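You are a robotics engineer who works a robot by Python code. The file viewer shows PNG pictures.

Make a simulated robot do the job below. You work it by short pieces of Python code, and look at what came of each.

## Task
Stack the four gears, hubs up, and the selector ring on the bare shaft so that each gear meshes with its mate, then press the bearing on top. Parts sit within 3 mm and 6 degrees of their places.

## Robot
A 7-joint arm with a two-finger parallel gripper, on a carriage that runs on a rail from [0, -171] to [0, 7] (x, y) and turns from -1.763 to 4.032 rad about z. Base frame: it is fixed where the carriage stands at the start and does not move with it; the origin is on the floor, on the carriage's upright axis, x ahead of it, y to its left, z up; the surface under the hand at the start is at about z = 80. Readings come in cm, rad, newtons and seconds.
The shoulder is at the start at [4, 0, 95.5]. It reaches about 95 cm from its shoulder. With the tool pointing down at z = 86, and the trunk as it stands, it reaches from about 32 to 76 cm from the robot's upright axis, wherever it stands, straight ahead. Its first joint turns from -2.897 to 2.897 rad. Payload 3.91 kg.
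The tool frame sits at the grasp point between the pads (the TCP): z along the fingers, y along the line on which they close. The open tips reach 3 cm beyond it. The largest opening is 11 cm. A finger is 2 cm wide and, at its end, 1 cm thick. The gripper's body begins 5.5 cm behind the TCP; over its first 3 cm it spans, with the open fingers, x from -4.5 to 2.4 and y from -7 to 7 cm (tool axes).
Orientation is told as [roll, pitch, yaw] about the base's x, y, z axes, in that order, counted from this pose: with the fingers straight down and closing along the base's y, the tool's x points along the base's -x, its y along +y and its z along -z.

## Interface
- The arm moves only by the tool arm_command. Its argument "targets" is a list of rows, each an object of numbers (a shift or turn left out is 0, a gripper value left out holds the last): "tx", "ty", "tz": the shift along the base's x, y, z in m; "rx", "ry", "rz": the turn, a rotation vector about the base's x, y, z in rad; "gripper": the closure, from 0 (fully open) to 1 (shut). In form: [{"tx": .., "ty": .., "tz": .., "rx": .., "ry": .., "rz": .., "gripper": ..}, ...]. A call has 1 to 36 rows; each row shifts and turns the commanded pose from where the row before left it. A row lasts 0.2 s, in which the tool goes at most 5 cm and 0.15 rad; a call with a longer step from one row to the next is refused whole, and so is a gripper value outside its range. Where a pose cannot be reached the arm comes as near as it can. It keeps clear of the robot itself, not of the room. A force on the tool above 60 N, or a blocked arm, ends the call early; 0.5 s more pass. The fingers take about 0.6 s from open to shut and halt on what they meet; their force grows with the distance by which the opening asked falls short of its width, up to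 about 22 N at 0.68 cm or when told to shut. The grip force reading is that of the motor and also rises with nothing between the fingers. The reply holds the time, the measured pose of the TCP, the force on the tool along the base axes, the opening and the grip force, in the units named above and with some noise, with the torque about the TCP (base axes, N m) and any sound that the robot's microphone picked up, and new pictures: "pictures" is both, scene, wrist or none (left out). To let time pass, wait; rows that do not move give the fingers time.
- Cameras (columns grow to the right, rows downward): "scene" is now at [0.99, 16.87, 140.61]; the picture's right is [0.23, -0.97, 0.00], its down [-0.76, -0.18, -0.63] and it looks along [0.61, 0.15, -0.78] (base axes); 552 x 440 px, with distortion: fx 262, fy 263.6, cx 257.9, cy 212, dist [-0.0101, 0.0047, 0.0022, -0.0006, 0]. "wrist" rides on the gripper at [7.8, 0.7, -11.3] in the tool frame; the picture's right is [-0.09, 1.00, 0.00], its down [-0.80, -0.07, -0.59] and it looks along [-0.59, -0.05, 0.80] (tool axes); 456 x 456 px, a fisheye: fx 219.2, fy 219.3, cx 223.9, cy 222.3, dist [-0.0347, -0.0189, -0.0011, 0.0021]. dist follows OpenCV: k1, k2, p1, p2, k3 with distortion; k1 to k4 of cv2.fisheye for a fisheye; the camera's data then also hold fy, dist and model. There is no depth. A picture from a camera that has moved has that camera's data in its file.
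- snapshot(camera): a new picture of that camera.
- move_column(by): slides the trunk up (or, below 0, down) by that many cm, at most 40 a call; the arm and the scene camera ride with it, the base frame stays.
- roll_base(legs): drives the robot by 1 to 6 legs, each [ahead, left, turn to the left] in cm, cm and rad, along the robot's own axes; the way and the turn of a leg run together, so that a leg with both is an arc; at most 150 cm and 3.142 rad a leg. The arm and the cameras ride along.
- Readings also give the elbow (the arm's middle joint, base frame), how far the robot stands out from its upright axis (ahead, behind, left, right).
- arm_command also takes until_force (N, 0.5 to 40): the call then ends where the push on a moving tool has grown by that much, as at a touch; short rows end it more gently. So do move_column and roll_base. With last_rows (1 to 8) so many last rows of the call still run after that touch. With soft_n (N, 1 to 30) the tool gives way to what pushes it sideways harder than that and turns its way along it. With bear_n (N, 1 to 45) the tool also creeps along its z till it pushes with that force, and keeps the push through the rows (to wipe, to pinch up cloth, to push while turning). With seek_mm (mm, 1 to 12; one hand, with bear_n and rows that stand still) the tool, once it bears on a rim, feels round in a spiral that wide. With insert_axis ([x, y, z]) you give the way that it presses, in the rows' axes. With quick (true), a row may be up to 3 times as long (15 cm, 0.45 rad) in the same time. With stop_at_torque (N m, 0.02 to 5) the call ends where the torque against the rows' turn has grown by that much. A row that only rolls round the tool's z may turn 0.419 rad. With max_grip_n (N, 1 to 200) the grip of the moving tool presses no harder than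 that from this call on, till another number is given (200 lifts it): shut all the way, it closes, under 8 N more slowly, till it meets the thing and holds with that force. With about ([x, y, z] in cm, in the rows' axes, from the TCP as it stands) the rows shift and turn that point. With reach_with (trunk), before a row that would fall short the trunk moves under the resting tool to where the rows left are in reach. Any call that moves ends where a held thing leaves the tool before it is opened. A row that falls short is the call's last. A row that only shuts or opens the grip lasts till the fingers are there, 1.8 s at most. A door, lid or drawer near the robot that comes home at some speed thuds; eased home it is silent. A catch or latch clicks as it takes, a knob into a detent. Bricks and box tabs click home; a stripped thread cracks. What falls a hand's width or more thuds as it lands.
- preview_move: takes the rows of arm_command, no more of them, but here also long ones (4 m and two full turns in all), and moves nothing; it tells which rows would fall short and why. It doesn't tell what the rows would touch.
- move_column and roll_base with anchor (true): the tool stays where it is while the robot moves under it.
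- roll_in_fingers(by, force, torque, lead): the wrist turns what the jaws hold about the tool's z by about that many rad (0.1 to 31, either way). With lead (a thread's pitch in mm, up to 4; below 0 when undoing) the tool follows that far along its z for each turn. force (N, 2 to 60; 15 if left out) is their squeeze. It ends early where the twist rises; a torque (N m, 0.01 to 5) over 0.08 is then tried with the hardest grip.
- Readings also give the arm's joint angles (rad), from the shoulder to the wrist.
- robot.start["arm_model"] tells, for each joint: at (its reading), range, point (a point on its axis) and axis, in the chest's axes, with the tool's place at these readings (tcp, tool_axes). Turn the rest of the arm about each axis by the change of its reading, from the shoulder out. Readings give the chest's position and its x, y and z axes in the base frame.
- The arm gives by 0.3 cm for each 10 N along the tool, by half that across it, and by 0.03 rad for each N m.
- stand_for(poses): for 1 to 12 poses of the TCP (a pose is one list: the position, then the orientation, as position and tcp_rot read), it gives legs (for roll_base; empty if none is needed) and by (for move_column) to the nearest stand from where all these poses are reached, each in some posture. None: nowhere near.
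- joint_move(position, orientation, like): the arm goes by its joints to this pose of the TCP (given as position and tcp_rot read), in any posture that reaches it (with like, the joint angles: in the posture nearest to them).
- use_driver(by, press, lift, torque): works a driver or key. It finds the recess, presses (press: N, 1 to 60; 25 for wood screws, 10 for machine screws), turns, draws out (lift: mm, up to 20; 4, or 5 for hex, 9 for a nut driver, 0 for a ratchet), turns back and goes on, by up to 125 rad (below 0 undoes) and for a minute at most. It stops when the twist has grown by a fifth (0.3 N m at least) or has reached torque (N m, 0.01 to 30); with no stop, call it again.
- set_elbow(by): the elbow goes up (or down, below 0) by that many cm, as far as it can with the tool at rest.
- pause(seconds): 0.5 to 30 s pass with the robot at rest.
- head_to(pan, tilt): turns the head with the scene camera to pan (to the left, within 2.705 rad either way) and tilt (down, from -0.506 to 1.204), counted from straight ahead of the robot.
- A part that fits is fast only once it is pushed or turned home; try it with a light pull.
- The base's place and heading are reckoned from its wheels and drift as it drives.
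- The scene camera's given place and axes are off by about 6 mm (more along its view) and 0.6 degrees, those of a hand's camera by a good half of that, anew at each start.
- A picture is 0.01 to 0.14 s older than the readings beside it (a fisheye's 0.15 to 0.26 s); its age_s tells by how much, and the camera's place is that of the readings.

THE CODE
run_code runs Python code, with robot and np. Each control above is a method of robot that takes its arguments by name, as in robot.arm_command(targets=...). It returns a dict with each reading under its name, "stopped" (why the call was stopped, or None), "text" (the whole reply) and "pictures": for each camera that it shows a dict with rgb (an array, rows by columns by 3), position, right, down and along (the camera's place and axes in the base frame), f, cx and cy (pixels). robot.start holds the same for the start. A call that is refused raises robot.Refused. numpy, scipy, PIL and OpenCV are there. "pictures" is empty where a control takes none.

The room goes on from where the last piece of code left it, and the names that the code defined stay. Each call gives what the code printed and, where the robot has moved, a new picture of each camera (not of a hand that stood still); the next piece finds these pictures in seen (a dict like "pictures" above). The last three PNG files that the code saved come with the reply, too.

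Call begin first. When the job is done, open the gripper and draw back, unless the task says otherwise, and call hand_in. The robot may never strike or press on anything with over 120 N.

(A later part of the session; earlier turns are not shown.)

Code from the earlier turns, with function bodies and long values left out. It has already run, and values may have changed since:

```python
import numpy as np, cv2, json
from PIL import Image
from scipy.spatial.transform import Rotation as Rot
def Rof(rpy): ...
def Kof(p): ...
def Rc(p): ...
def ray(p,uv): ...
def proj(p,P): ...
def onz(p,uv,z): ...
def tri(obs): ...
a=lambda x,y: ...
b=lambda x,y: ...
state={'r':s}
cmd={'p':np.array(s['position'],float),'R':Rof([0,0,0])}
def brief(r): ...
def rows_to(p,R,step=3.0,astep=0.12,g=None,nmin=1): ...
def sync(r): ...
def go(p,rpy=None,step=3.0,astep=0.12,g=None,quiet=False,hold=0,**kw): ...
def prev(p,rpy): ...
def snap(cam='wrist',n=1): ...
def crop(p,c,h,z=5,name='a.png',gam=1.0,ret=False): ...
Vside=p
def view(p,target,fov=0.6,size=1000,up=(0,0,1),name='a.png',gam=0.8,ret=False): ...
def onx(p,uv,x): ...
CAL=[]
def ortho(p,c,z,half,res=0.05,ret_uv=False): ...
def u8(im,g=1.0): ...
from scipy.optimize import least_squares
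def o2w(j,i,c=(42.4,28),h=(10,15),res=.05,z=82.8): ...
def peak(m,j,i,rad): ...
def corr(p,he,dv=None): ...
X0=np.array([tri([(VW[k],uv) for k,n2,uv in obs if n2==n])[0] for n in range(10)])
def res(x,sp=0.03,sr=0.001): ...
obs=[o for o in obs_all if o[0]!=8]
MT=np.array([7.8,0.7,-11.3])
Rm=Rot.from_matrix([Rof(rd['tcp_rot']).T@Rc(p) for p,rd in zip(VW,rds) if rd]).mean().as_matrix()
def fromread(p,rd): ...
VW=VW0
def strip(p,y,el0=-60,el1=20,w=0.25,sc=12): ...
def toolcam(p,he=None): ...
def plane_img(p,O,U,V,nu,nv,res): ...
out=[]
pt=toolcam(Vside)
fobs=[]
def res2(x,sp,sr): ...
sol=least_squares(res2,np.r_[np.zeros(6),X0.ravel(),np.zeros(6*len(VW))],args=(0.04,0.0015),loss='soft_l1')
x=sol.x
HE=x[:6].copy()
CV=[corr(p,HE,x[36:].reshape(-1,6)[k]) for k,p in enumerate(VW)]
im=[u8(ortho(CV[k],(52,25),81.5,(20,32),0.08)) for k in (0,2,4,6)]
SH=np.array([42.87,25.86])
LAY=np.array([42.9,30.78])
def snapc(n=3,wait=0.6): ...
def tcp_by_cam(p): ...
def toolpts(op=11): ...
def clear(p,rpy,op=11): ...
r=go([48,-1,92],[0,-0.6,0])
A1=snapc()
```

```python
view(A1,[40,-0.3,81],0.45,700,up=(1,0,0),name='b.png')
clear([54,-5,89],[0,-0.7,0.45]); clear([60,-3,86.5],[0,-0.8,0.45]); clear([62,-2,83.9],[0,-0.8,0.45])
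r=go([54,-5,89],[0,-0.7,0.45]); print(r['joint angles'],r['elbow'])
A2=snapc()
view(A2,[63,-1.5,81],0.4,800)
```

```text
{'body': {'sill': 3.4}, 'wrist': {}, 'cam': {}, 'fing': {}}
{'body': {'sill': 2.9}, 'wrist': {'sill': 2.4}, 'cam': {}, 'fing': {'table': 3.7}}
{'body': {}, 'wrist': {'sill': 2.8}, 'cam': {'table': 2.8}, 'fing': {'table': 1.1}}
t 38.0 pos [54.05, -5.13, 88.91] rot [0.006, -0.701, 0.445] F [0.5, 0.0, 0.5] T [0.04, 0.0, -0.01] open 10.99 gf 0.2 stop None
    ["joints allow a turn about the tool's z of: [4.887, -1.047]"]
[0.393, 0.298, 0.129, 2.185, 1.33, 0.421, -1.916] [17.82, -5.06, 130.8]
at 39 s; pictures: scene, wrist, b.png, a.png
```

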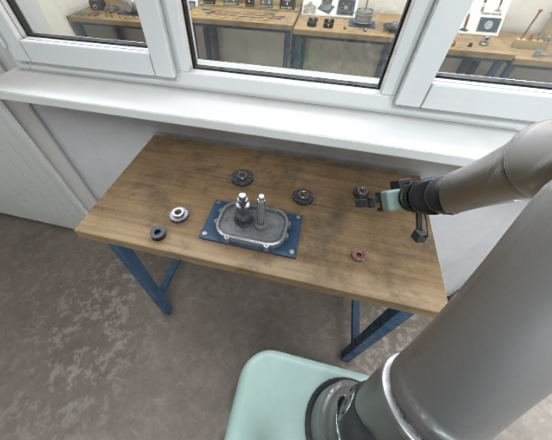

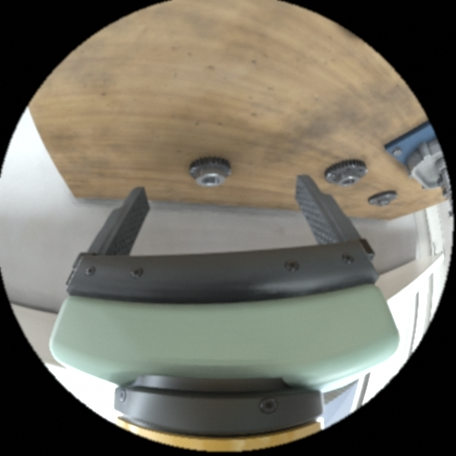

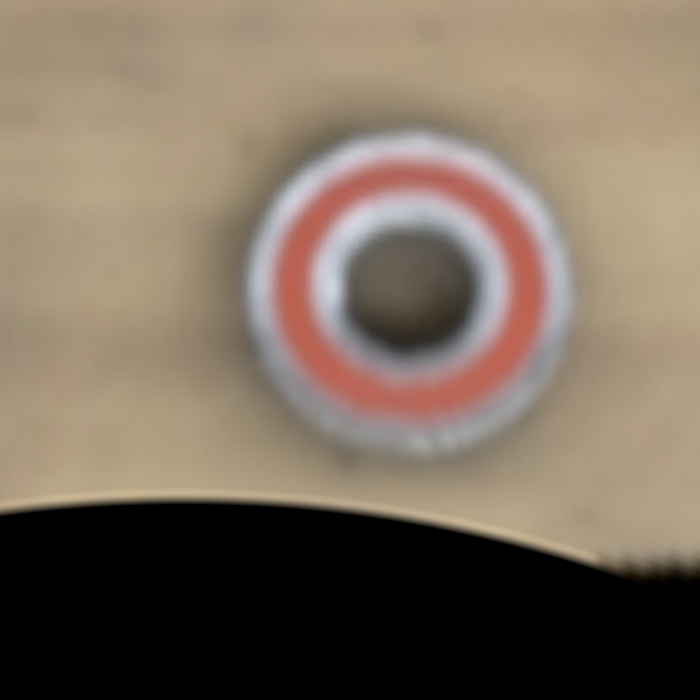

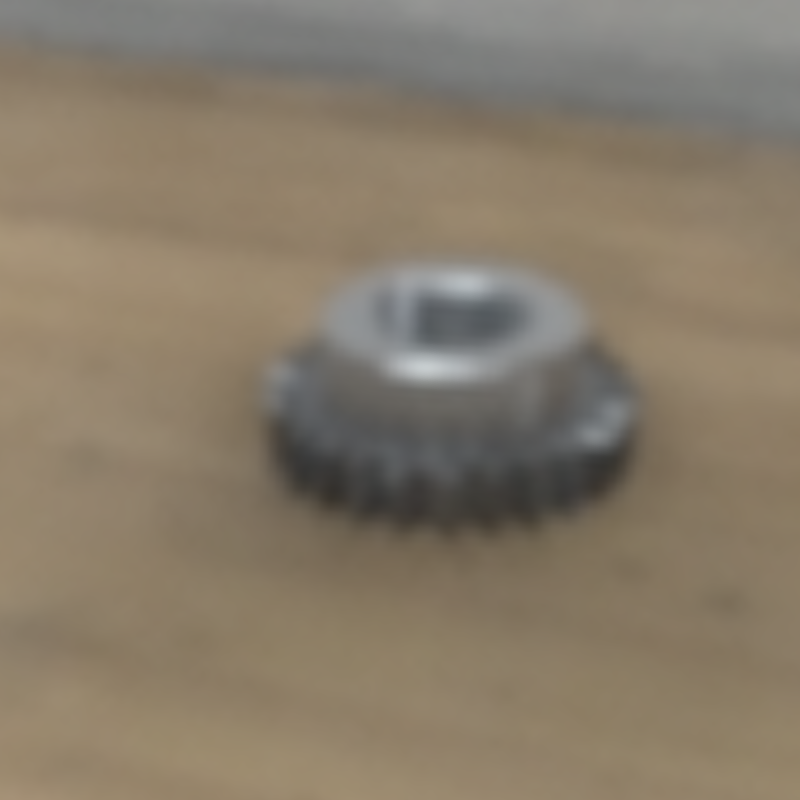

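```python
q1=view(A1,[63,-1,81],0.4,800,name=None); q2=view(A2,[63,-1.5,81],0.4,800,name=None)
G1,e=tri([(q1,(464,321)),(q2,(455,317))]); print('g1',G1,e)
def mo(k,pts):  # pick in mosaic of ortho at z=81.5
    return (CV[k],proj(CV[k],[72-pts[1]*.08,57-pts[0]*.08,81.5])[0])
print('g4',tri([mo(0,(255,129)),mo(2,(1056-801,128)),mo(6,(1057-801,631-501)),(CV[7],(78+792/4,50+690/4))]))
print('g3',tri([mo(0,(517,178)),mo(4,(517,679-501)),mo(6,(1319-801,680-501)),(CV[7],(78+341/4,50+655/4))]))
print('g2',tri([mo(0,(79,376)),mo(6,(883-801,877-501)),(CV[7],(78+1113/4,50+293/4))]))
print('ring',tri([mo(0,(50,472)),mo(6,(850-801,972-501))]))
qb=view(A1,[40,-0.3,81],0.45,700,up=(1,0,0),name=None)
print('bear',tri([mo(0,(718,397)),mo(6,(1521-801,895-501)),(qb,(410,288))]))
print('plate corner',tri([mo(0,(196,454)),mo(2,(996-801,450)),mo(4,(201,950-501))]))
def overlay(q,circles,name='a.png',ret=False):
    im=q['rgb'].copy()
    for c,rad,col in circles:
        t=np.linspace(0,2*np.pi,48,endpoint=False); P=np.array(c,float)+rad*np.c_[np.cos(t),np.sin(t),0*t]
        for u in proj(q,P): cv2.circle(im,(int(round(u[0])),int(round(u[1]))),1,col,-1)
    if ret: return im
    Image.fromarray(im).save(name)
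RED=(255,0,0);GRN=(0,255,0);BLU=(0,128,255)
def gearc(G,rt,hub=1.7,h=2.2,t=1.0): return [(G,hub,RED),(G,1.0,GRN),(G-[0,0,h-t],rt,BLU),(G-[0,0,h],rt,BLU)]
Image.fromarray(np.hstack([overlay(q_,gearc(G1,2.45),ret=True) for q_ in (q1,q2)])).save('a.png')
```

```text
g1 [63.58354303 -2.02923742 82.04644398] [array([-0.2,  2.8]), array([ 0.9, -3.4])]
g4 (array([61.65242163, 36.57304185, 81.5420291 ]), [array([-0.1,  0.1]), array([-0.4,  0. ]), array([-0.5, -0.2]), array([-0.1, -0. ])])
g3 (array([57.73267191, 15.69107337, 81.55791493]), [array([0.2, 0.1]), array([0. , 0.3]), array([-0.9, -0.5]), array([-1.1, -0.3])])
g2 (array([41.96553442, 50.48290738, 81.62306348]), [array([-0.4,  0.4]), array([-0.6,  0.1]), array([-0.1, -0.7])])
ring (array([34.23959943, 53.20161005, 81.33919625]), [array([0.2, 0.1]), array([ 0.1, -0.1])])
bear (array([40.43937288, -0.87795327, 81.16788574]), [array([-0.3,  0.9]), array([ 0. , -0.4]), array([-5.5, 18. ])])
plate corner (array([35.76690125, 41.77959686, 80.45794313]), [array([-0.5,  0.3]), array([ 0.2, -0.5]), array([0.6, 0.1])])
at 39 s; pictures: a.png
```

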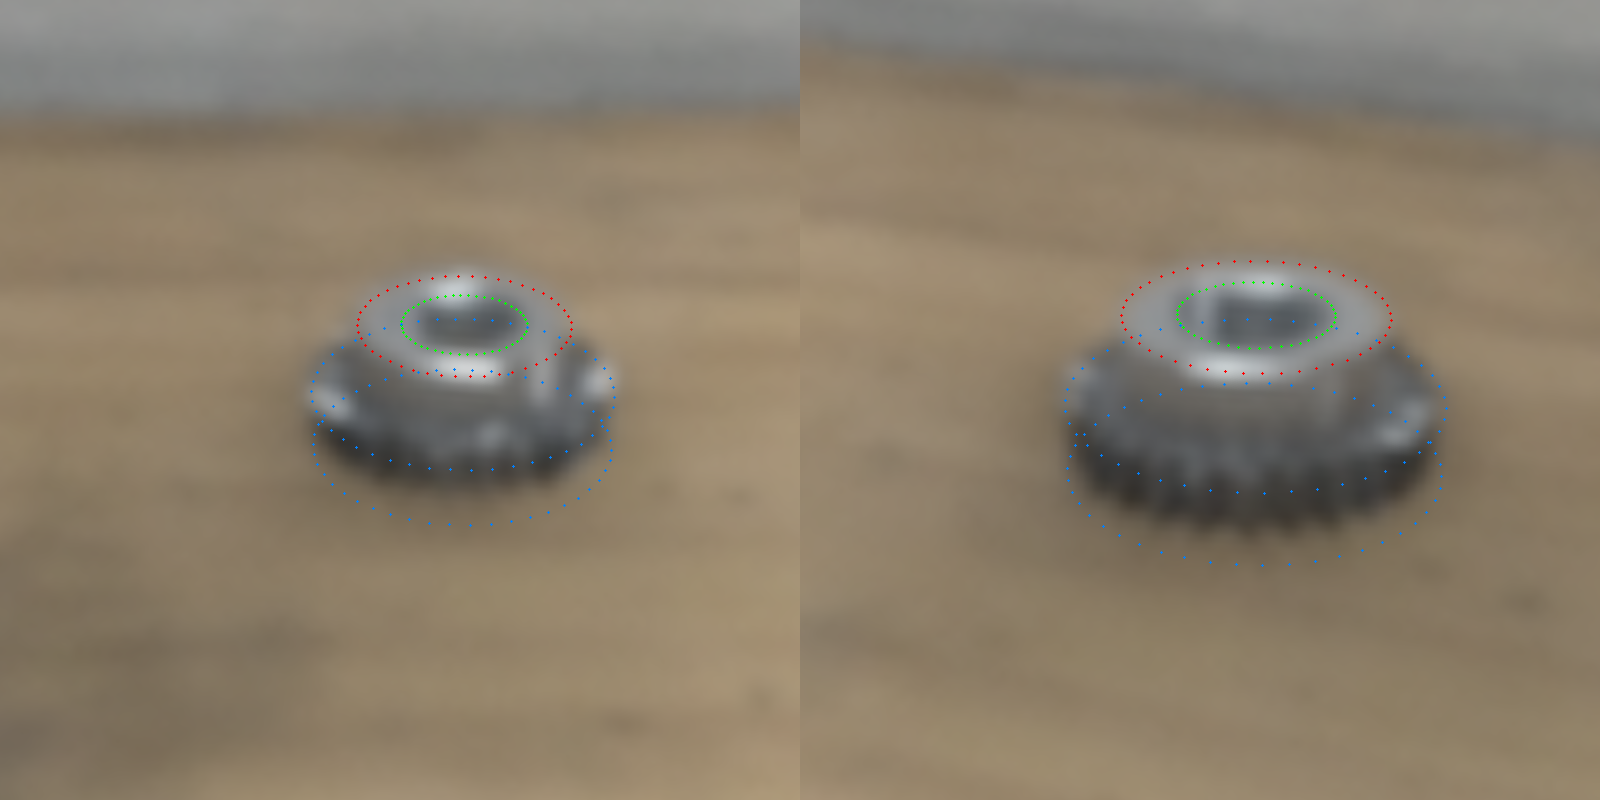

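```python
clear([57,6,86.5],[0,-0.75,0.3]); clear([58,-10,86.5],[0,-0.8,0.6])
r=go([57,5,86.5],[0,-0.75,0.3]); print(r['joint angles'],r['elbow']); A3=snapc()
r=go([58,-10,86.5],[0,-0.8,0.6]); print(r['joint angles'],r['elbow']); A4=snapc()
r=go([59.5,-4,86],[0,-0.8,0.45]); print(r['joint angles'],r['elbow']); A5=snapc()
qs=[view(p,[63.6,-2,81],0.36,600,name=None) for p in (A3,A4,A5)]
Image.fromarray(np.vstack([np.hstack([q_['rgb'] for q_ in qs]),np.hstack([overlay(q_,gearc(G1,2.45,h=2.0),ret=True) for q_ in qs])])).save('a.png')
for p in (A1,A2,A3,A4,A5): print(tcp_by_cam(p)[0].round(2),p['cmd'][0],p['rd']['position'])
```

```text
{'body': {'sill': 4.0}, 'wrist': {'sill': 4.9}, 'cam': {}, 'fing': {'table': 3.6}}
{'body': {'sill': 2.9}, 'wrist': {'sill': 3.5}, 'cam': {}, 'fing': {'table': 3.7}}
t 39.8 pos [57.11, 4.94, 86.53] rot [-0.002, -0.752, 0.3] F [-0.3, 0.0, -0.7] T [0.0, -0.01, -0.04] open 10.99 gf 0.0 stop None
    ["joints allow a turn about the tool's z of: [6.109, -1.92]"]
[0.021, 0.363, 0.051, 2.204, 2.307, 0.229, -2.538] [20.97, 0.0, 129.71]
t 42.0 pos [58.03, -10.19, 86.59] rot [-0.003, -0.8, 0.606] F [0.4, -0.2, 0.0] T [0.03, -0.01, 0.02] open 10.99 gf 0.1 stop None
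    ["joints allow a turn about the tool's z of: [5.061, -0.873]"]
[0.496, 0.487, 0.096, 2.011, 1.342, 0.632, -2.159] [22.65, -9.56, 127.17]
t 43.6 pos [59.79, -3.9, 85.86] rot [-0.003, -0.796, 0.451] F [0.0, -0.2, 0.5] T [0.0, 0.01, 0.02] open 10.99 gf 0.0 stop None
    ["joints allow a turn about the tool's z of: [6.283, -0.698]"]
[0.396, 0.468, 0.185, 2.082, 1.691, 0.405, -2.272] [22.91, -7.61, 127.69]
[47.97 -1.05 92.1 ] [48. -1. 92.] [48.19, -1.06, 92.02]
[53.8  -5.02 88.96] [54. -5. 89.] [54.03, -5.16, 88.9]
[56.89  4.91 86.53] [57.   5.  86.5] [57.1, 4.91, 86.53]
[ 57.73 -10.18  86.64] [ 58.  -10.   86.5] [58.04, -10.18, 86.58]
[59.4  -4.08 86.02] [59.5 -4.  86. ] [59.77, -3.9, 85.89]
at 44 s; pictures: scene, wrist, a.png
```

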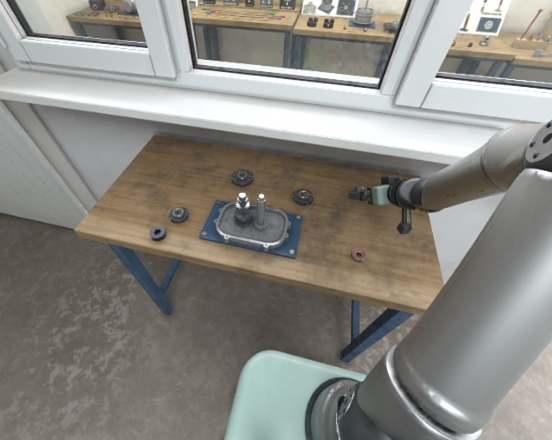

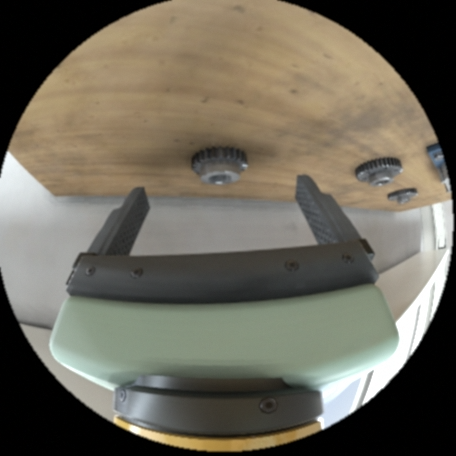

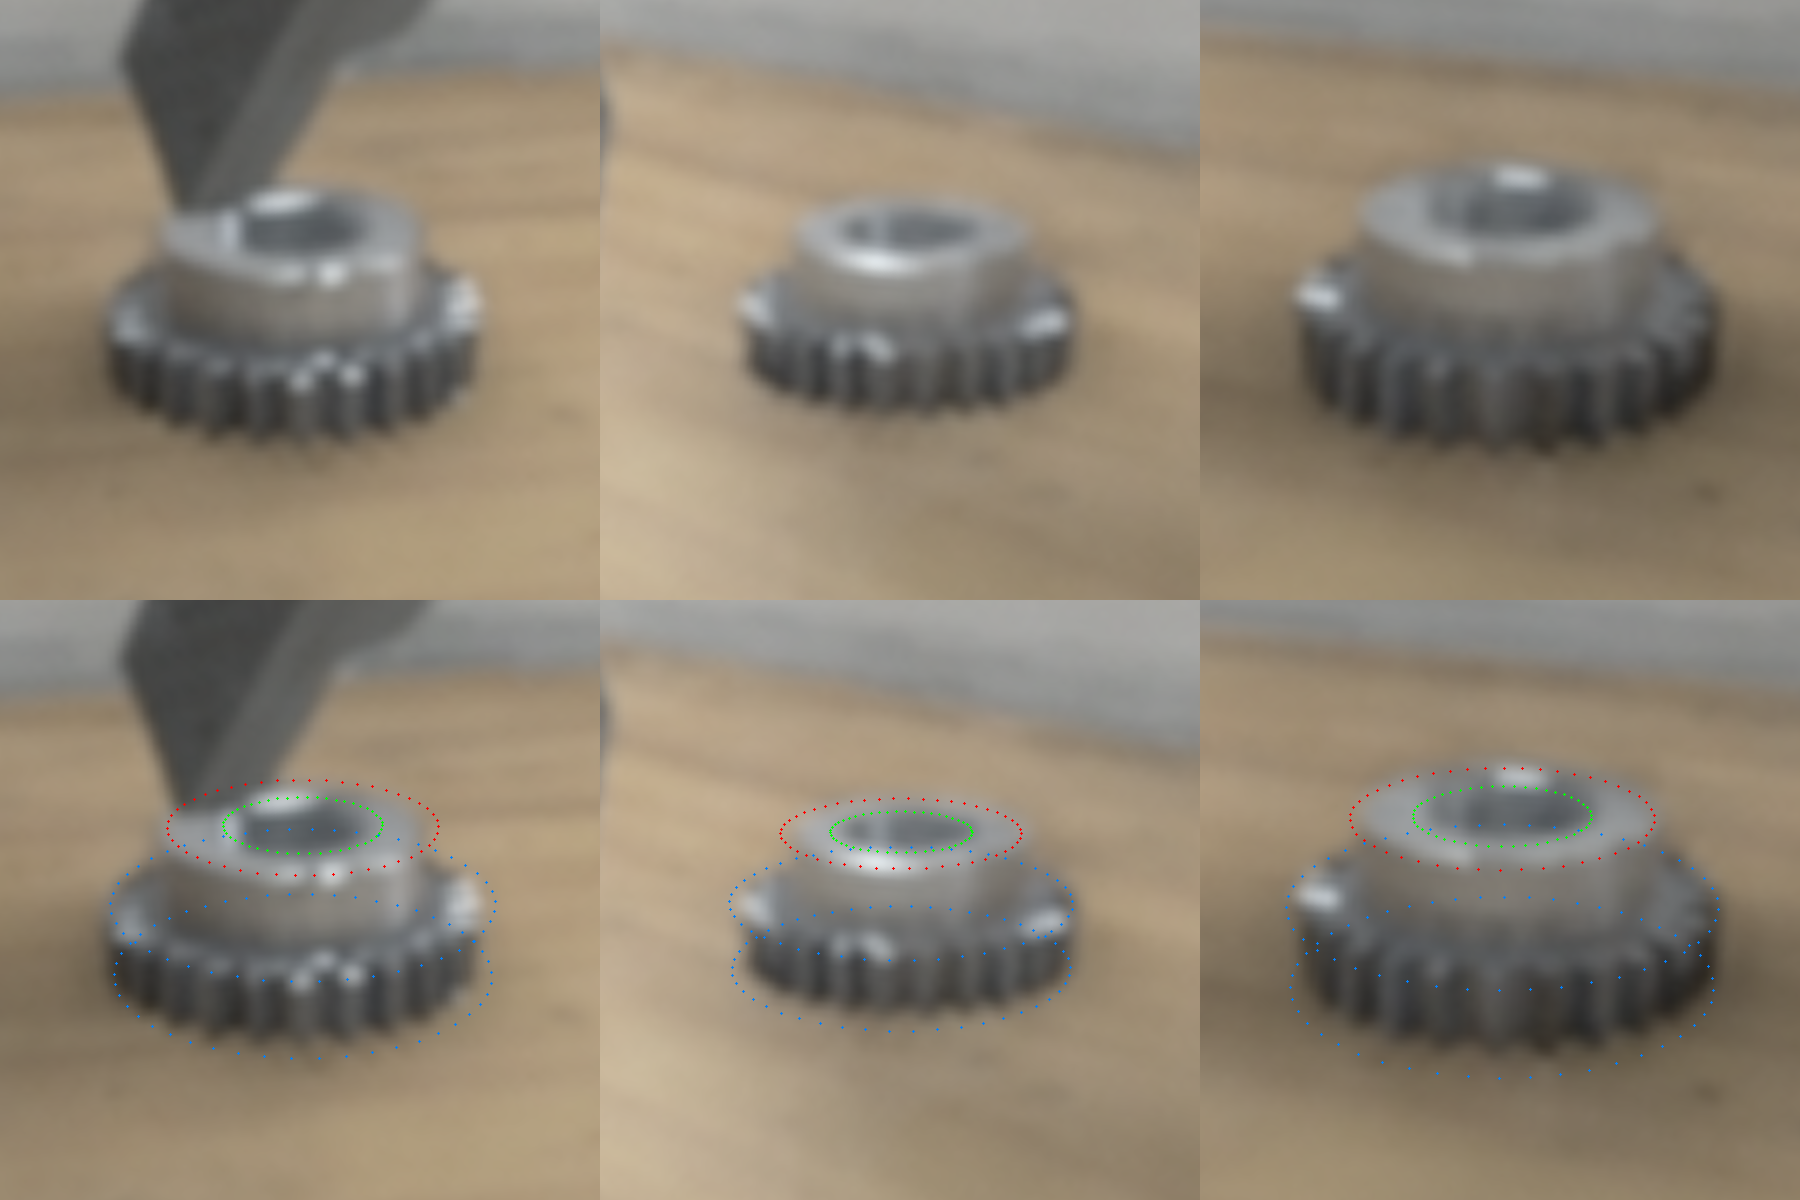

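```python
G1,e=tri([(q1,(464,321)),(q2,(455,317)),(qs[0],(291,234)),(qs[1],(913-600,233)),(qs[2],(1509-1200,212))]); print(G1,e)
Image.fromarray(np.hstack([overlay(q_,gearc(G1,2.45,hub=1.7,h=1.8,t=0.8),ret=True) for q_ in qs])).save('a.png')
```

```text
[63.87278501 -1.97680277 81.90660237] [array([-4.6,  2.1]), array([ 4.6, -2.8]), array([ 2.8, -7.4]), array([-1.7,  2.2]), array([-1.4,  5.7])]
at 44 s; pictures: a.png
```

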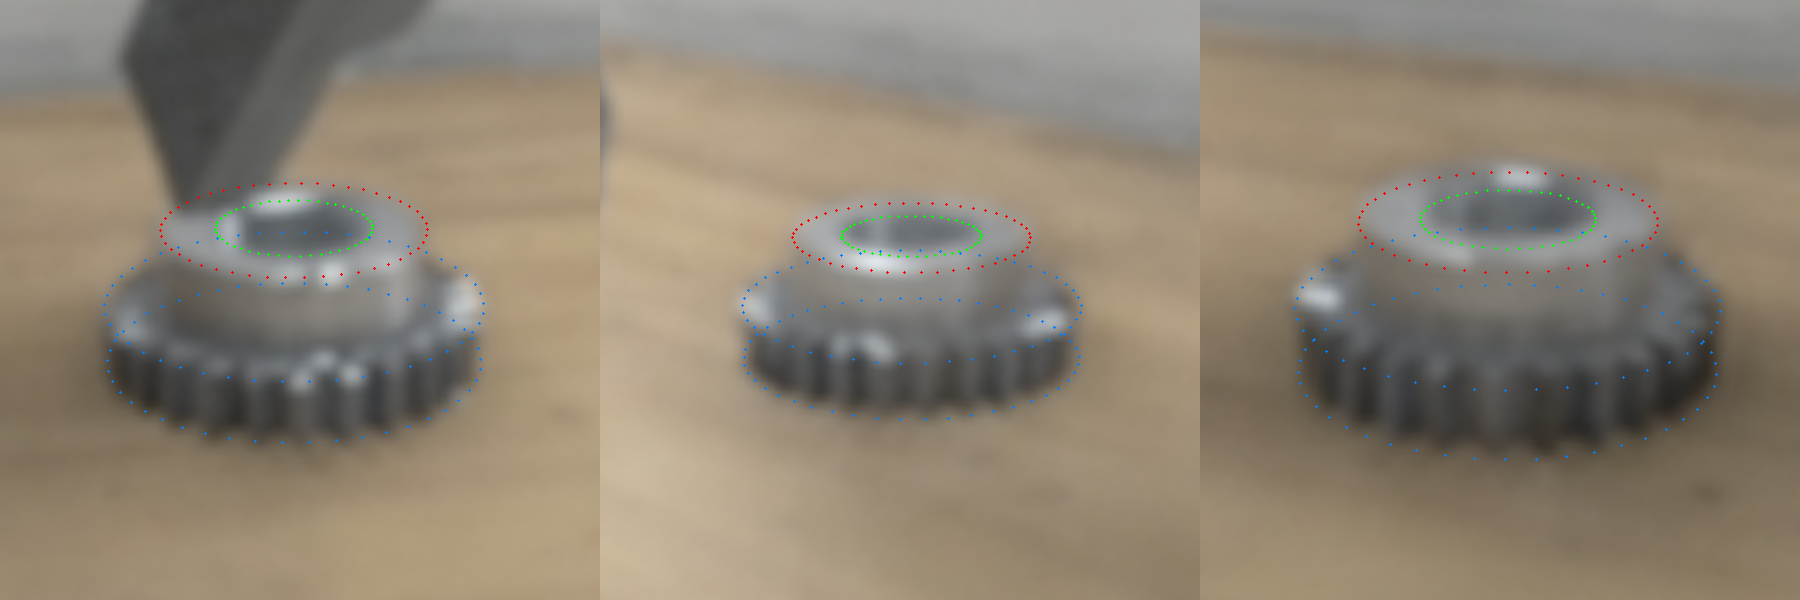

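```python
def gv(op): return float(np.clip(1-op/11,0,1))
def grip(op=None,**kw):
    g=1.0 if op is None else gv(op)
    r=robot.arm_command(targets=[{'gripper':g}]*3,**kw); state['r']=r; brief(r); return r
OFF=np.array([0.12,0.08,0.0])
def tcp_for(pt_world,rpy,pt_tool): return np.array(pt_world,float)-Rof(rpy)@np.array(pt_tool,float)
rp=[0,-0.8,0.45]
T=tcp_for([63.9,-1.98,81.0],rp,[1,0,3])+OFF; print(T)
clear(T,rp,4.4); clear(T+[0,0,1.3],rp,4.4)
grip(4.4)
r=go(T+[0,0,1.4],rp,step=1.0,until_force=4); print(r['joint angles'])
A6=snapc()
q6=view(A6,[63.9,-2,82],0.6,900,name=None); overlay(q6,gearc(G1,2.45,hub=1.7,h=1.8,t=0.9))
print(tcp_by_cam(A6)[0], cmd['p'])
```

```text
[62.7095239  -2.53303212 83.80747622]
{'body': {}, 'wrist': {'sill': 2.3}, 'cam': {'table': 2.7}, 'fing': {'table': 1.0}}
{'body': {'sill': 4.3}, 'wrist': {'sill': 1.4}, 'cam': {'table': 4.0}, 'fing': {'table': 2.3}}
t 45.3 pos [59.77, -3.9, 85.89] rot [-0.001, -0.798, 0.453] F [-0.7, 0.2, 0.1] T [0.03, -0.02, -0.03] open 4.42 gf 0.0 stop None
    ['mean force: [-0.1, -0.23, -0.15]', "joints allow a turn about the tool's z of: [6.283, -0.698]"]
t 47.2 pos [62.9, -2.44, 85.18] rot [-0.001, -0.798, 0.451] F [-0.1, 0.0, 0.0] T [0.0, 0.0, -0.01] open 4.42 gf 0.1 stop None
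    ["joints allow a turn about the tool's z of: [6.283, -0.698]"]
[0.353, 0.534, 0.195, 1.99, 1.672, 0.363, -2.22]
[62.55826431 -2.62695277 85.2318532 ] [62.7095239  -2.53303212 85.20747622]
at 48 s; pictures: scene, wrist, a.png
```

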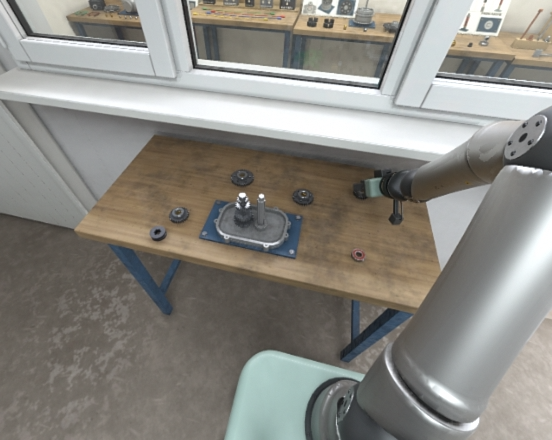

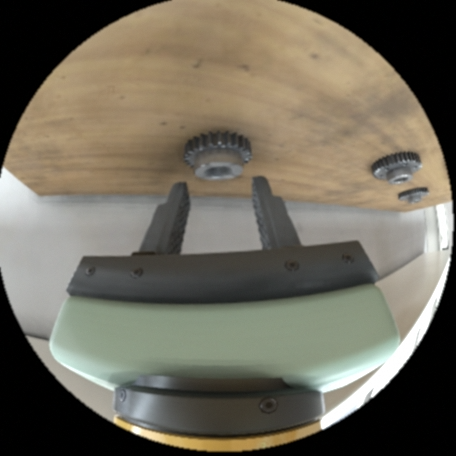

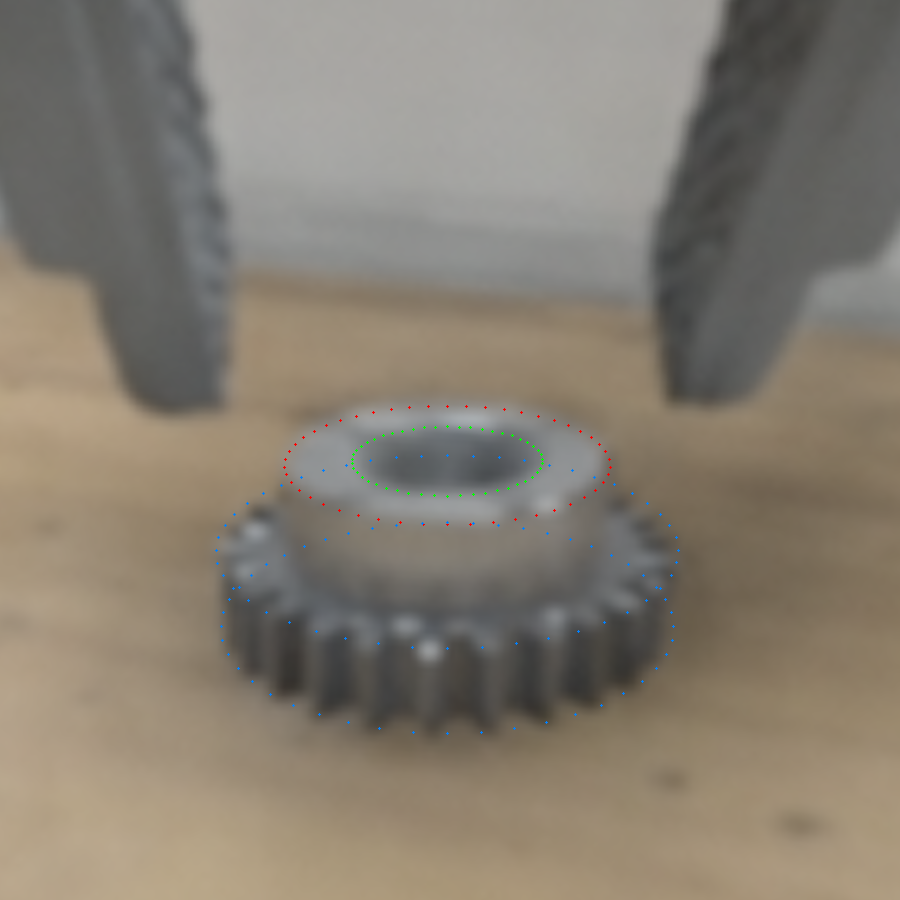

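```python
grip(4.0)
r=go(T+[0,0,-0.4],rp,step=0.15,until_force=3)
r=robot.pause(seconds=0.6); brief(r)
A7=snapc()
q6=view(A7,[63.9,-2,82],0.6,900,name=None); overlay(q6,gearc(G1,2.45,hub=1.7,h=1.8,t=0.9))
tp,Rt=tcp_by_cam(A7); print(tp, cmd['p'], tp+Rt@[1,0,3])
```

```text
t 48.6 pos [62.83, -2.57, 85.15] rot [-0.001, -0.798, 0.451] F [-0.4, 0.7, 1.0] T [0.01, 0.01, 0.02] open 4.03 gf 0.1 stop None
    ['mean force: [-0.02, -0.19, -0.06]', "joints allow a turn about the tool's z of: [6.283, -0.698]"]
t 51.8 pos [62.9, -2.38, 83.8] rot [-0.001, -0.798, 0.451] F [0.2, 0.3, 0.6] T [-0.04, 0.01, 0.02] open 4.03 gf 0.1 stop stopped in row 13: the force on the tool changed by as much as was asked; the commanded pose now lies on the row's line, as far along as the tool got
    ["joints allow a turn about the tool's z of: [6.283, -0.698]", "stopped in row 13: the force on the tool changed by as much as was asked; the commanded pose now lies on the row's line, as far along as the tool got"]
t 52.4 pos [62.76, -2.6, 83.78] rot [-0.001, -0.798, 0.451] F [-0.1, -0.2, -0.2] T [-0.01, 0.0, -0.01] open 4.03 gf 0.0 stop None
    ['mean force: [-0.03, 0.2, 0.35]']
[62.78592614 -2.73316822 83.89688914] [62.9  -2.38 83.8 ] [64.09690061 -2.0997286  81.08992243]
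at 53 s; pictures: scene, wrist, a.png
```

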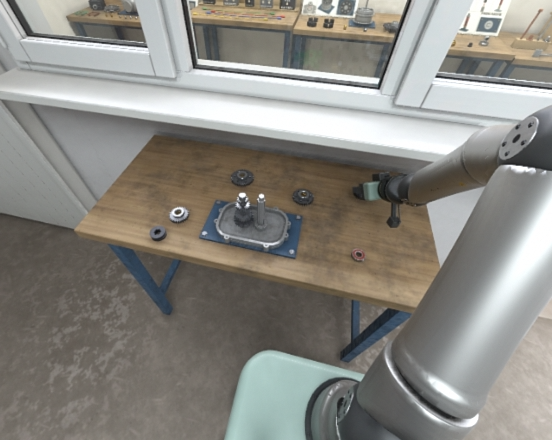

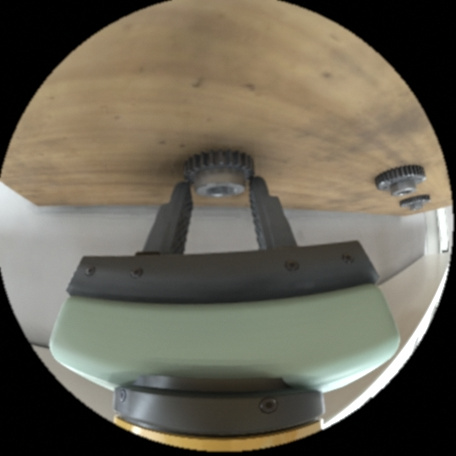

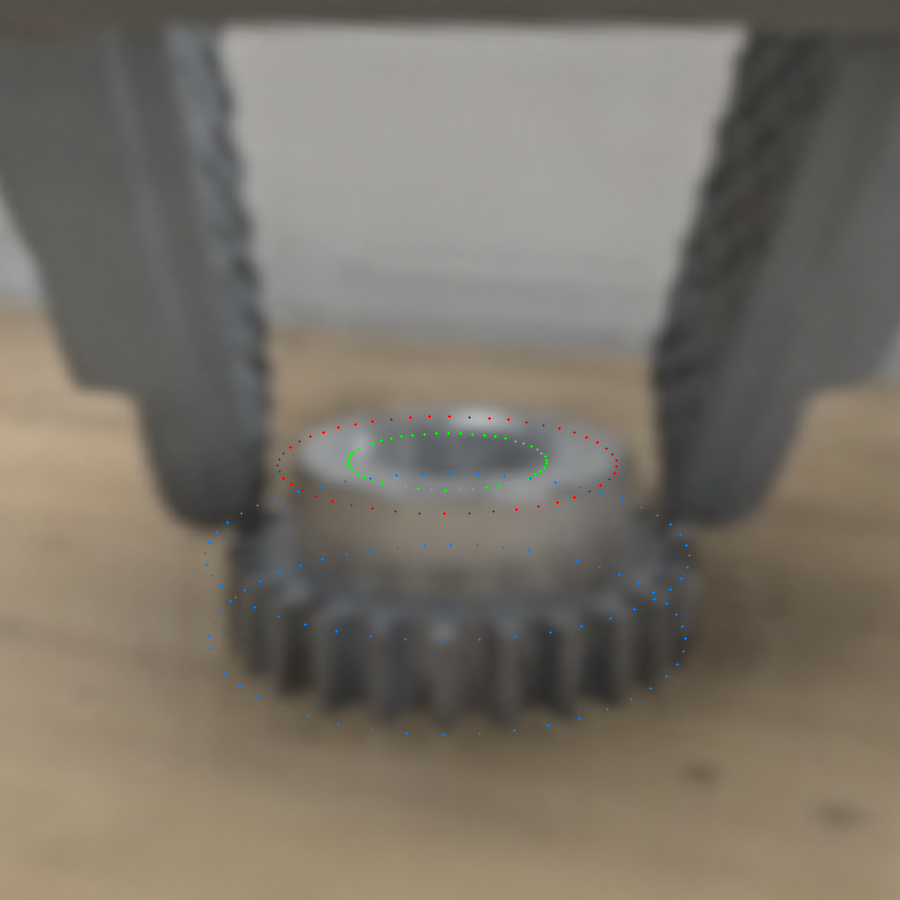

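```python
def go(p,rpy=None,step=3.0,astep=0.12,g=None,quiet=False,hold=0,**kw):
    R=cmd['R'] if rpy is None else (Rof(rpy) if np.ndim(rpy)==1 else rpy)
    p=np.array(p,float)
    rows=rows_to(p,R,step,astep,g)+[{'tx':0.0}]*hold
    while rows:
        r=robot.arm_command(targets=rows[:36],**kw); rows=rows[36:]
        state['r']=r
        if r['stopped']: break
    if r['stopped']:
        d=p-cmd['p']; n=np.linalg.norm(d)
        if "row's line" in r['stopped'] and n>1e-6:
            m=np.array(r['position'])-RB; f=float(np.clip((m-cmd['p'])@d/n**2,0,1))
            rv=Rot.from_matrix(R@cmd['R'].T).as_rotvec()
            cmd['p']=cmd['p']+f*d; cmd['R']=Rot.from_rotvec(rv*f).as_matrix()@cmd['R']
        else:
            sync(r); cmd['p']-=RB
    else: cmd['p']=p.copy(); cmd['R']=R
    if not quiet or r['stopped']: brief(r)
    return r
RB=np.array([0.13,0.0,-0.02])
def brief(r):
    mf=[l for l in r['text'].split('\n') if l.startswith('mean force')]
    print('t',r['t'],'pos',r['position'],'rot',r['tcp_rot'],'F',mf[0][12:]+'m' if mf else r['force'],'T',r['ft_torque'],'open',r['opening'],'gf',r['grip_force'],'| cmd',cmd['p'].round(2))
    ex=[l for l in r['text'].split('\n') if l.split(':')[0] not in ('t','position','tcp_rot','force','ft_torque','opening','grip_force','joint angles','elbow','trunk travel left (down, up)','robot x, y, heading','stands out','chest position','chest axes','head pan, tilt','mean force',"joints allow a turn about the tool's z of")]
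    if ex: print('   ',ex)
cmd['p']=np.array([T[0],T[1],83.81]); cmd['R']=Rof(rp)
r=go(cmd['p']+[0,0,0.03],quiet=True)
r=grip()
r=robot.pause(seconds=0.6); brief(r)
B0=snapc()
r=go(cmd['p']+[-0.5,-0.25,1.2],step=0.5,hold=4)
B1=snapc()
def tview(p,tt=(0.7,0,2.7),fov=0.6,size=900,up=None,name=None,gam=0.8):
    pt=toolcam(p)
    if up is None: up=p['cmd'][1].T@np.array([0,0,1.])
    return view(pt,tt,fov,size,up=up,name=name,gam=gam)
Image.fromarray(np.hstack([tview(p,size=700)['rgb'] for p in (B0,B1)])).save('a.png')
```

```text
t 54.2 pos [62.74, -2.62, 83.82] rot [-0.003, -0.798, 0.453] F [-0.36, -0.3, 0.98]m T [-0.03, -0.04, -0.02] open 3.35 gf 22.0 | cmd [62.71 -2.53 83.84]
t 54.8 pos [62.74, -2.62, 83.82] rot [-0.004, -0.798, 0.453] F [-0.46, -0.07, 0.85]m T [-0.05, -0.01, -0.03] open 3.35 gf 21.8 | cmd [62.71 -2.53 83.84]
t 56.9 pos [62.39, -2.75, 84.97] rot [-0.001, -0.796, 0.451] F [-0.06, -0.05, -1.45]m T [-0.02, 0.02, 0.02] open 3.35 gf 22.0 | cmd [62.21 -2.78 85.04]
at 58 s; pictures: scene, wrist, a.png
```

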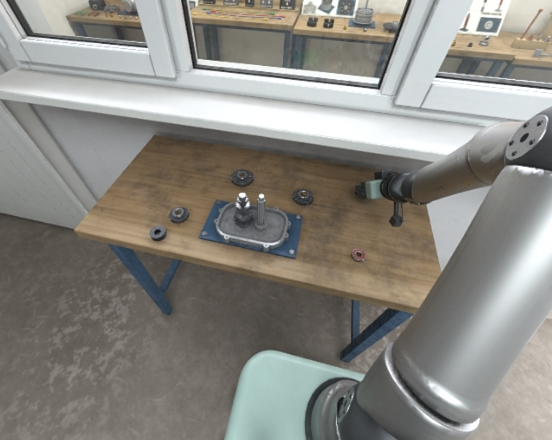

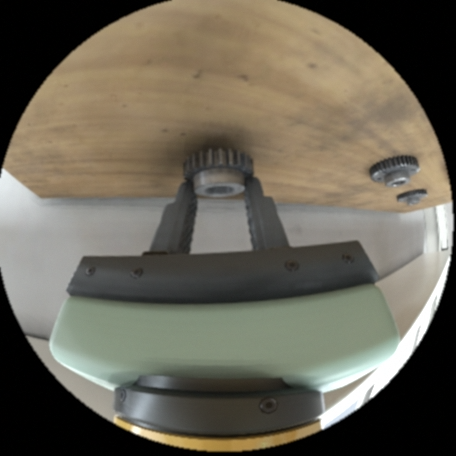

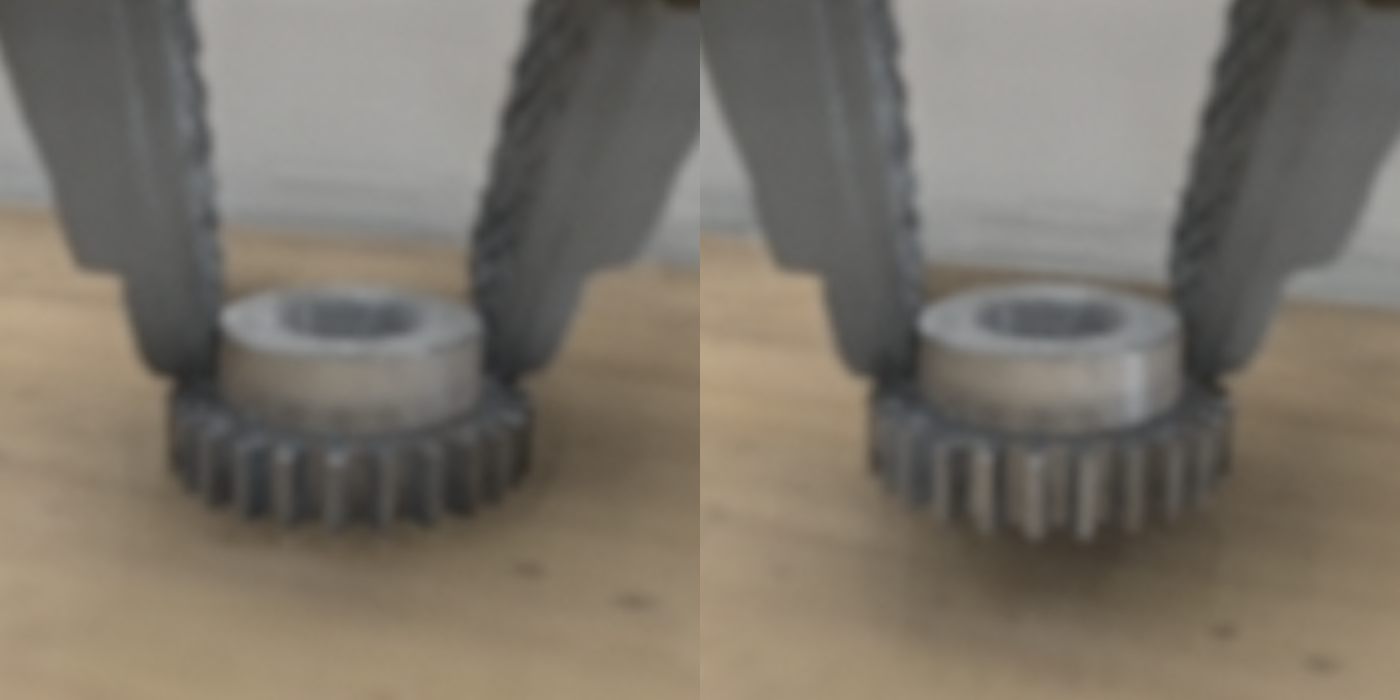

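```python
r=go([52,-5,87],step=2.5); 
r=go([46,0,92],[0,-0.8,0.7]); print(r['joint angles'])
RI=[0,-0.8,np.pi/2]
def at(dz_corner,rpy,dxy=(0,0),pt=(1,0,3)): return tcp_for([SH[0]+dxy[0],SH[1]+dxy[1],dz_corner],rpy,pt)+OFF
print(at(96,RI)); clear(at(83.4,RI),RI,3.4)
prev([43,14,99],RI)
r=go([43,14,99],RI); print(r['joint angles'],r['elbow'])
r=go(at(96,RI),RI,step=2,hold=3); print(r['joint angles'])
prev(at(83.4,RI),RI)
C1=snapc()
qc=view(C1,[42.87,25.86,94.5],0.6,900,name=None)
overlay(qc,[([*SH,93.7],0.75,GRN),([*SH,92.35],1.0,GRN)]+gearc(np.array([*SH,96.9]),2.45,h=1.8,t=0.9))
```

```text
t 59.0 pos [52.11, -4.89, 86.91] rot [-0.001, -0.796, 0.453] F [0.8, -0.3, -1.6] T [0.01, 0.03, 0.01] open 3.35 gf 22.2 | cmd [52. -5. 87.]
t 60.2 pos [46.06, 0.23, 91.75] rot [-0.001, -0.798, 0.699] F [0.1, 0.7, -1.9] T [-0.02, -0.02, 0.02] open 3.35 gf 21.8 | cmd [46.  0. 92.]
[0.435, 0.108, 0.148, 2.4, 1.401, 0.635, -2.182]
[42.99       24.48463844 98.80747622]
{'body': {'shaft': 1.2}, 'wrist': {}, 'cam': {}, 'fing': {'table': 3.4, 'box': 0.8, 'shaft': 0.6, 'lay': 1.4}}
every row is in reach
t 62.1 pos [43.08, 13.98, 98.8] rot [0.001, -0.797, 1.574] F [-0.4, 0.0, -2.1] T [-0.03, -0.02, 0.01] open 3.35 gf 22.3 | cmd [43. 14. 99.]
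[0.279, 0.134, 0.279, 2.11, 0.876, 1.108, -2.07] [12.71, -1.53, 132.55]
t 64.0 pos [43.14, 24.53, 98.94] rot [0.002, -0.798, 1.572] F [0.34, 0.08, -1.68]m T [-0.03, -0.03, -0.01] open 3.35 gf 22.0 | cmd [42.99 24.48 98.81]
[0.115, 0.169, 0.394, 2.077, 0.941, 0.918, -1.908]
every row is in reach
at 65 s; pictures: scene, wrist, a.png
```

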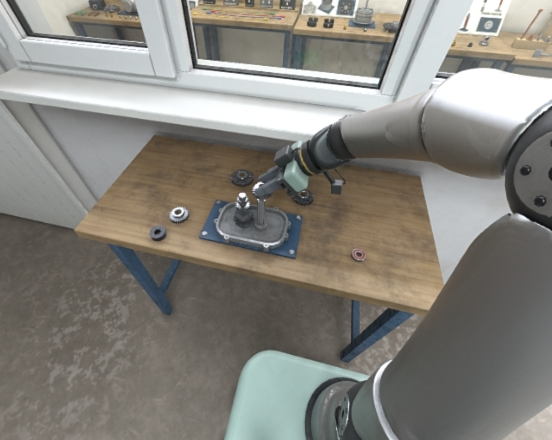

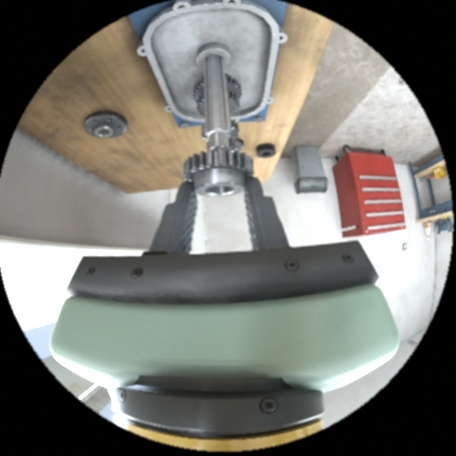

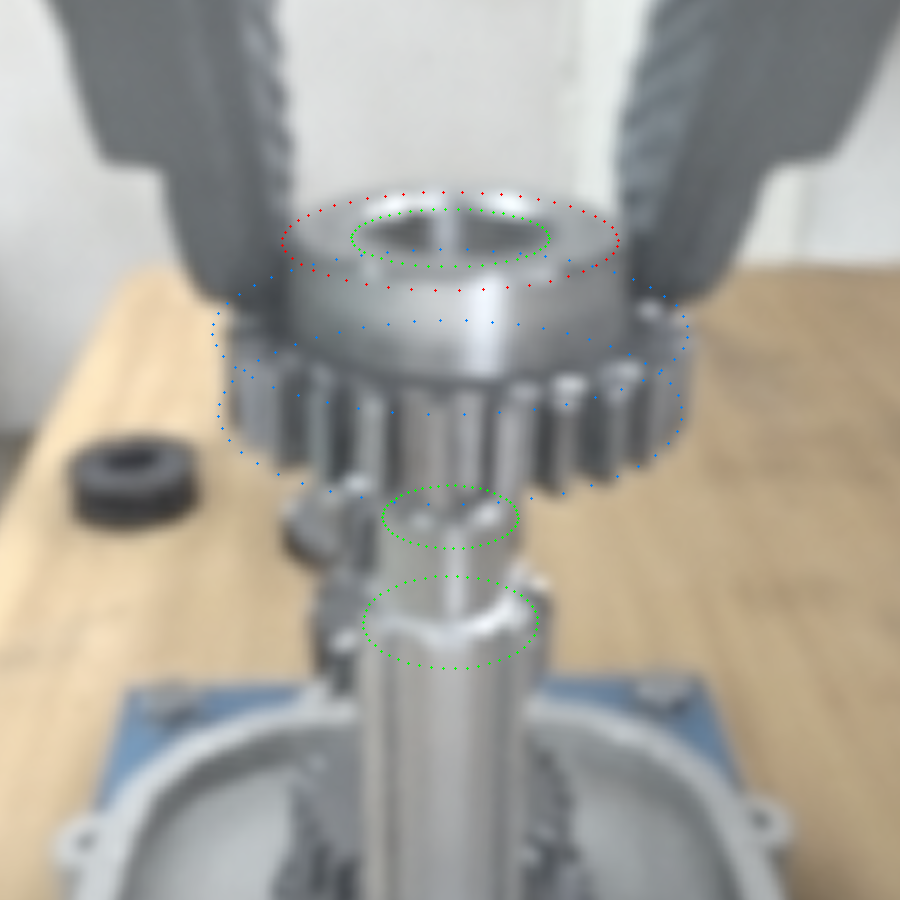

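```python
def zc(pt=(1,0,3)): return (cmd['p']+cmd['R']@np.array(pt,float))
def look(z=None,rt=2.45,name='a.png',fov=0.6,size=800):
    p=snapc(); c=zc(); z=c[2] if z is None else z
    q_=view(p,[*SH,z],fov,size,name=name); print('corner',c.round(2),'meanF',[l for l in p['rd']['text'].split('\n') if l.startswith('mean')],p['rd']['ft_torque'])
    return p,q_
r=go(cmd['p']+[-0.1,0,-1.0],step=0.5)
r=go(cmd['p']+[0,0,-2.6],step=0.2,until_force=3)
C2,qc=look()
```

```text
t 65.5 pos [43.18, 24.64, 97.91] rot [0.003, -0.798, 1.57] F [-0.2, -0.7, -2.2] T [-0.01, -0.02, 0.01] open 3.35 gf 21.9 | cmd [42.89 24.48 97.81]
t 68.1 pos [42.94, 24.69, 96.22] rot [0.002, -0.798, 1.572] F [0.1, 1.0, -1.0] T [-0.04, 0.03, -0.02] open 3.35 gf 22.0 | cmd [42.89 24.48 96.24]
    ["stopped in row 10: the force on the tool changed by as much as was asked; the commanded pose now lies on the row's line, as far along as the tool got"]
corner [42.89 25.94 93.43] meanF ['mean force: [0.2, 0.19, -1.36]'] [-0.06, -0.02, 0.01]
at 69 s; pictures: scene, wrist, a.png
```

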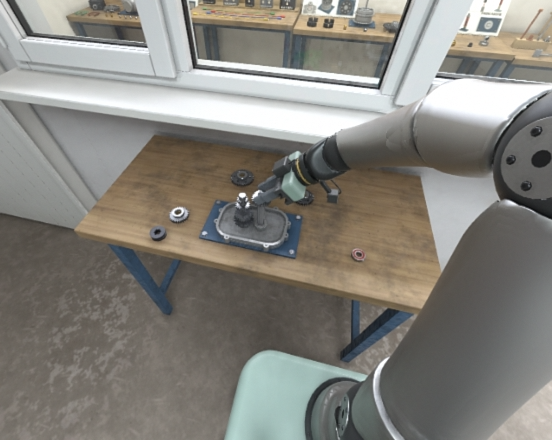

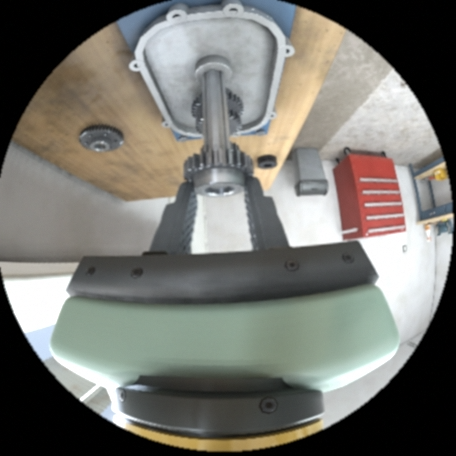

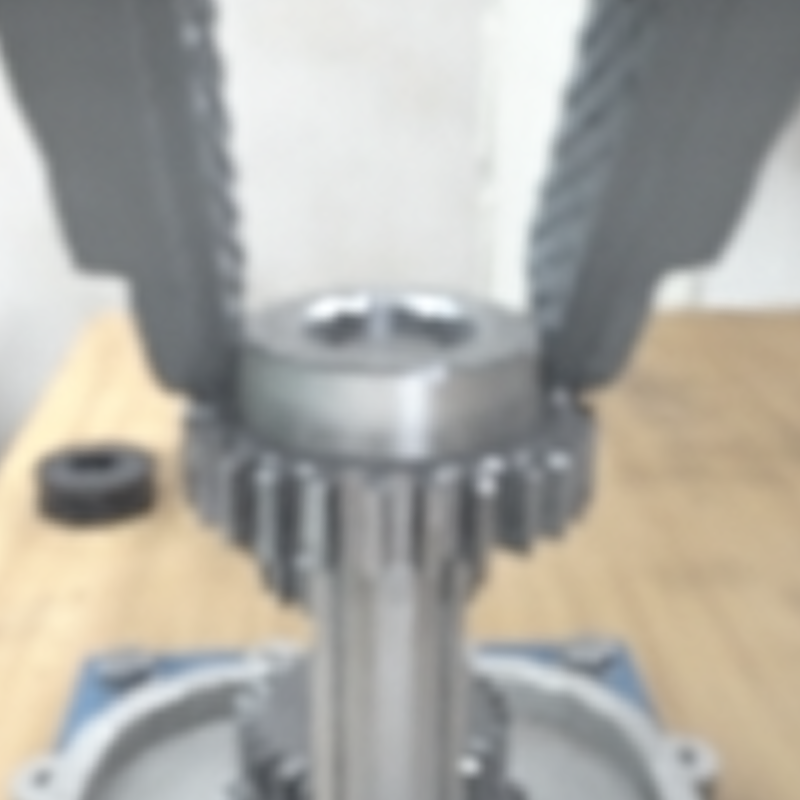

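```python
def cmpv(ps,fov=0.4,size=600,tt=(0.7,0,2.7),name='a.png'):
    ims=[]
    for p in ps:
        im=tview(p,tt=tt,fov=fov,size=size,gam=1.0)['rgb'].copy()
        for y in range(0,size,50): im[y,::6]=(255,0,0)
        for x_ in range(0,size,50): im[::6,x_]=(255,0,0)
        ims.append(im)
    Image.fromarray(np.hstack(ims)).save(name)
cmpv([B1,C1,C2])
```

```text
at 69 s; pictures: a.png
```

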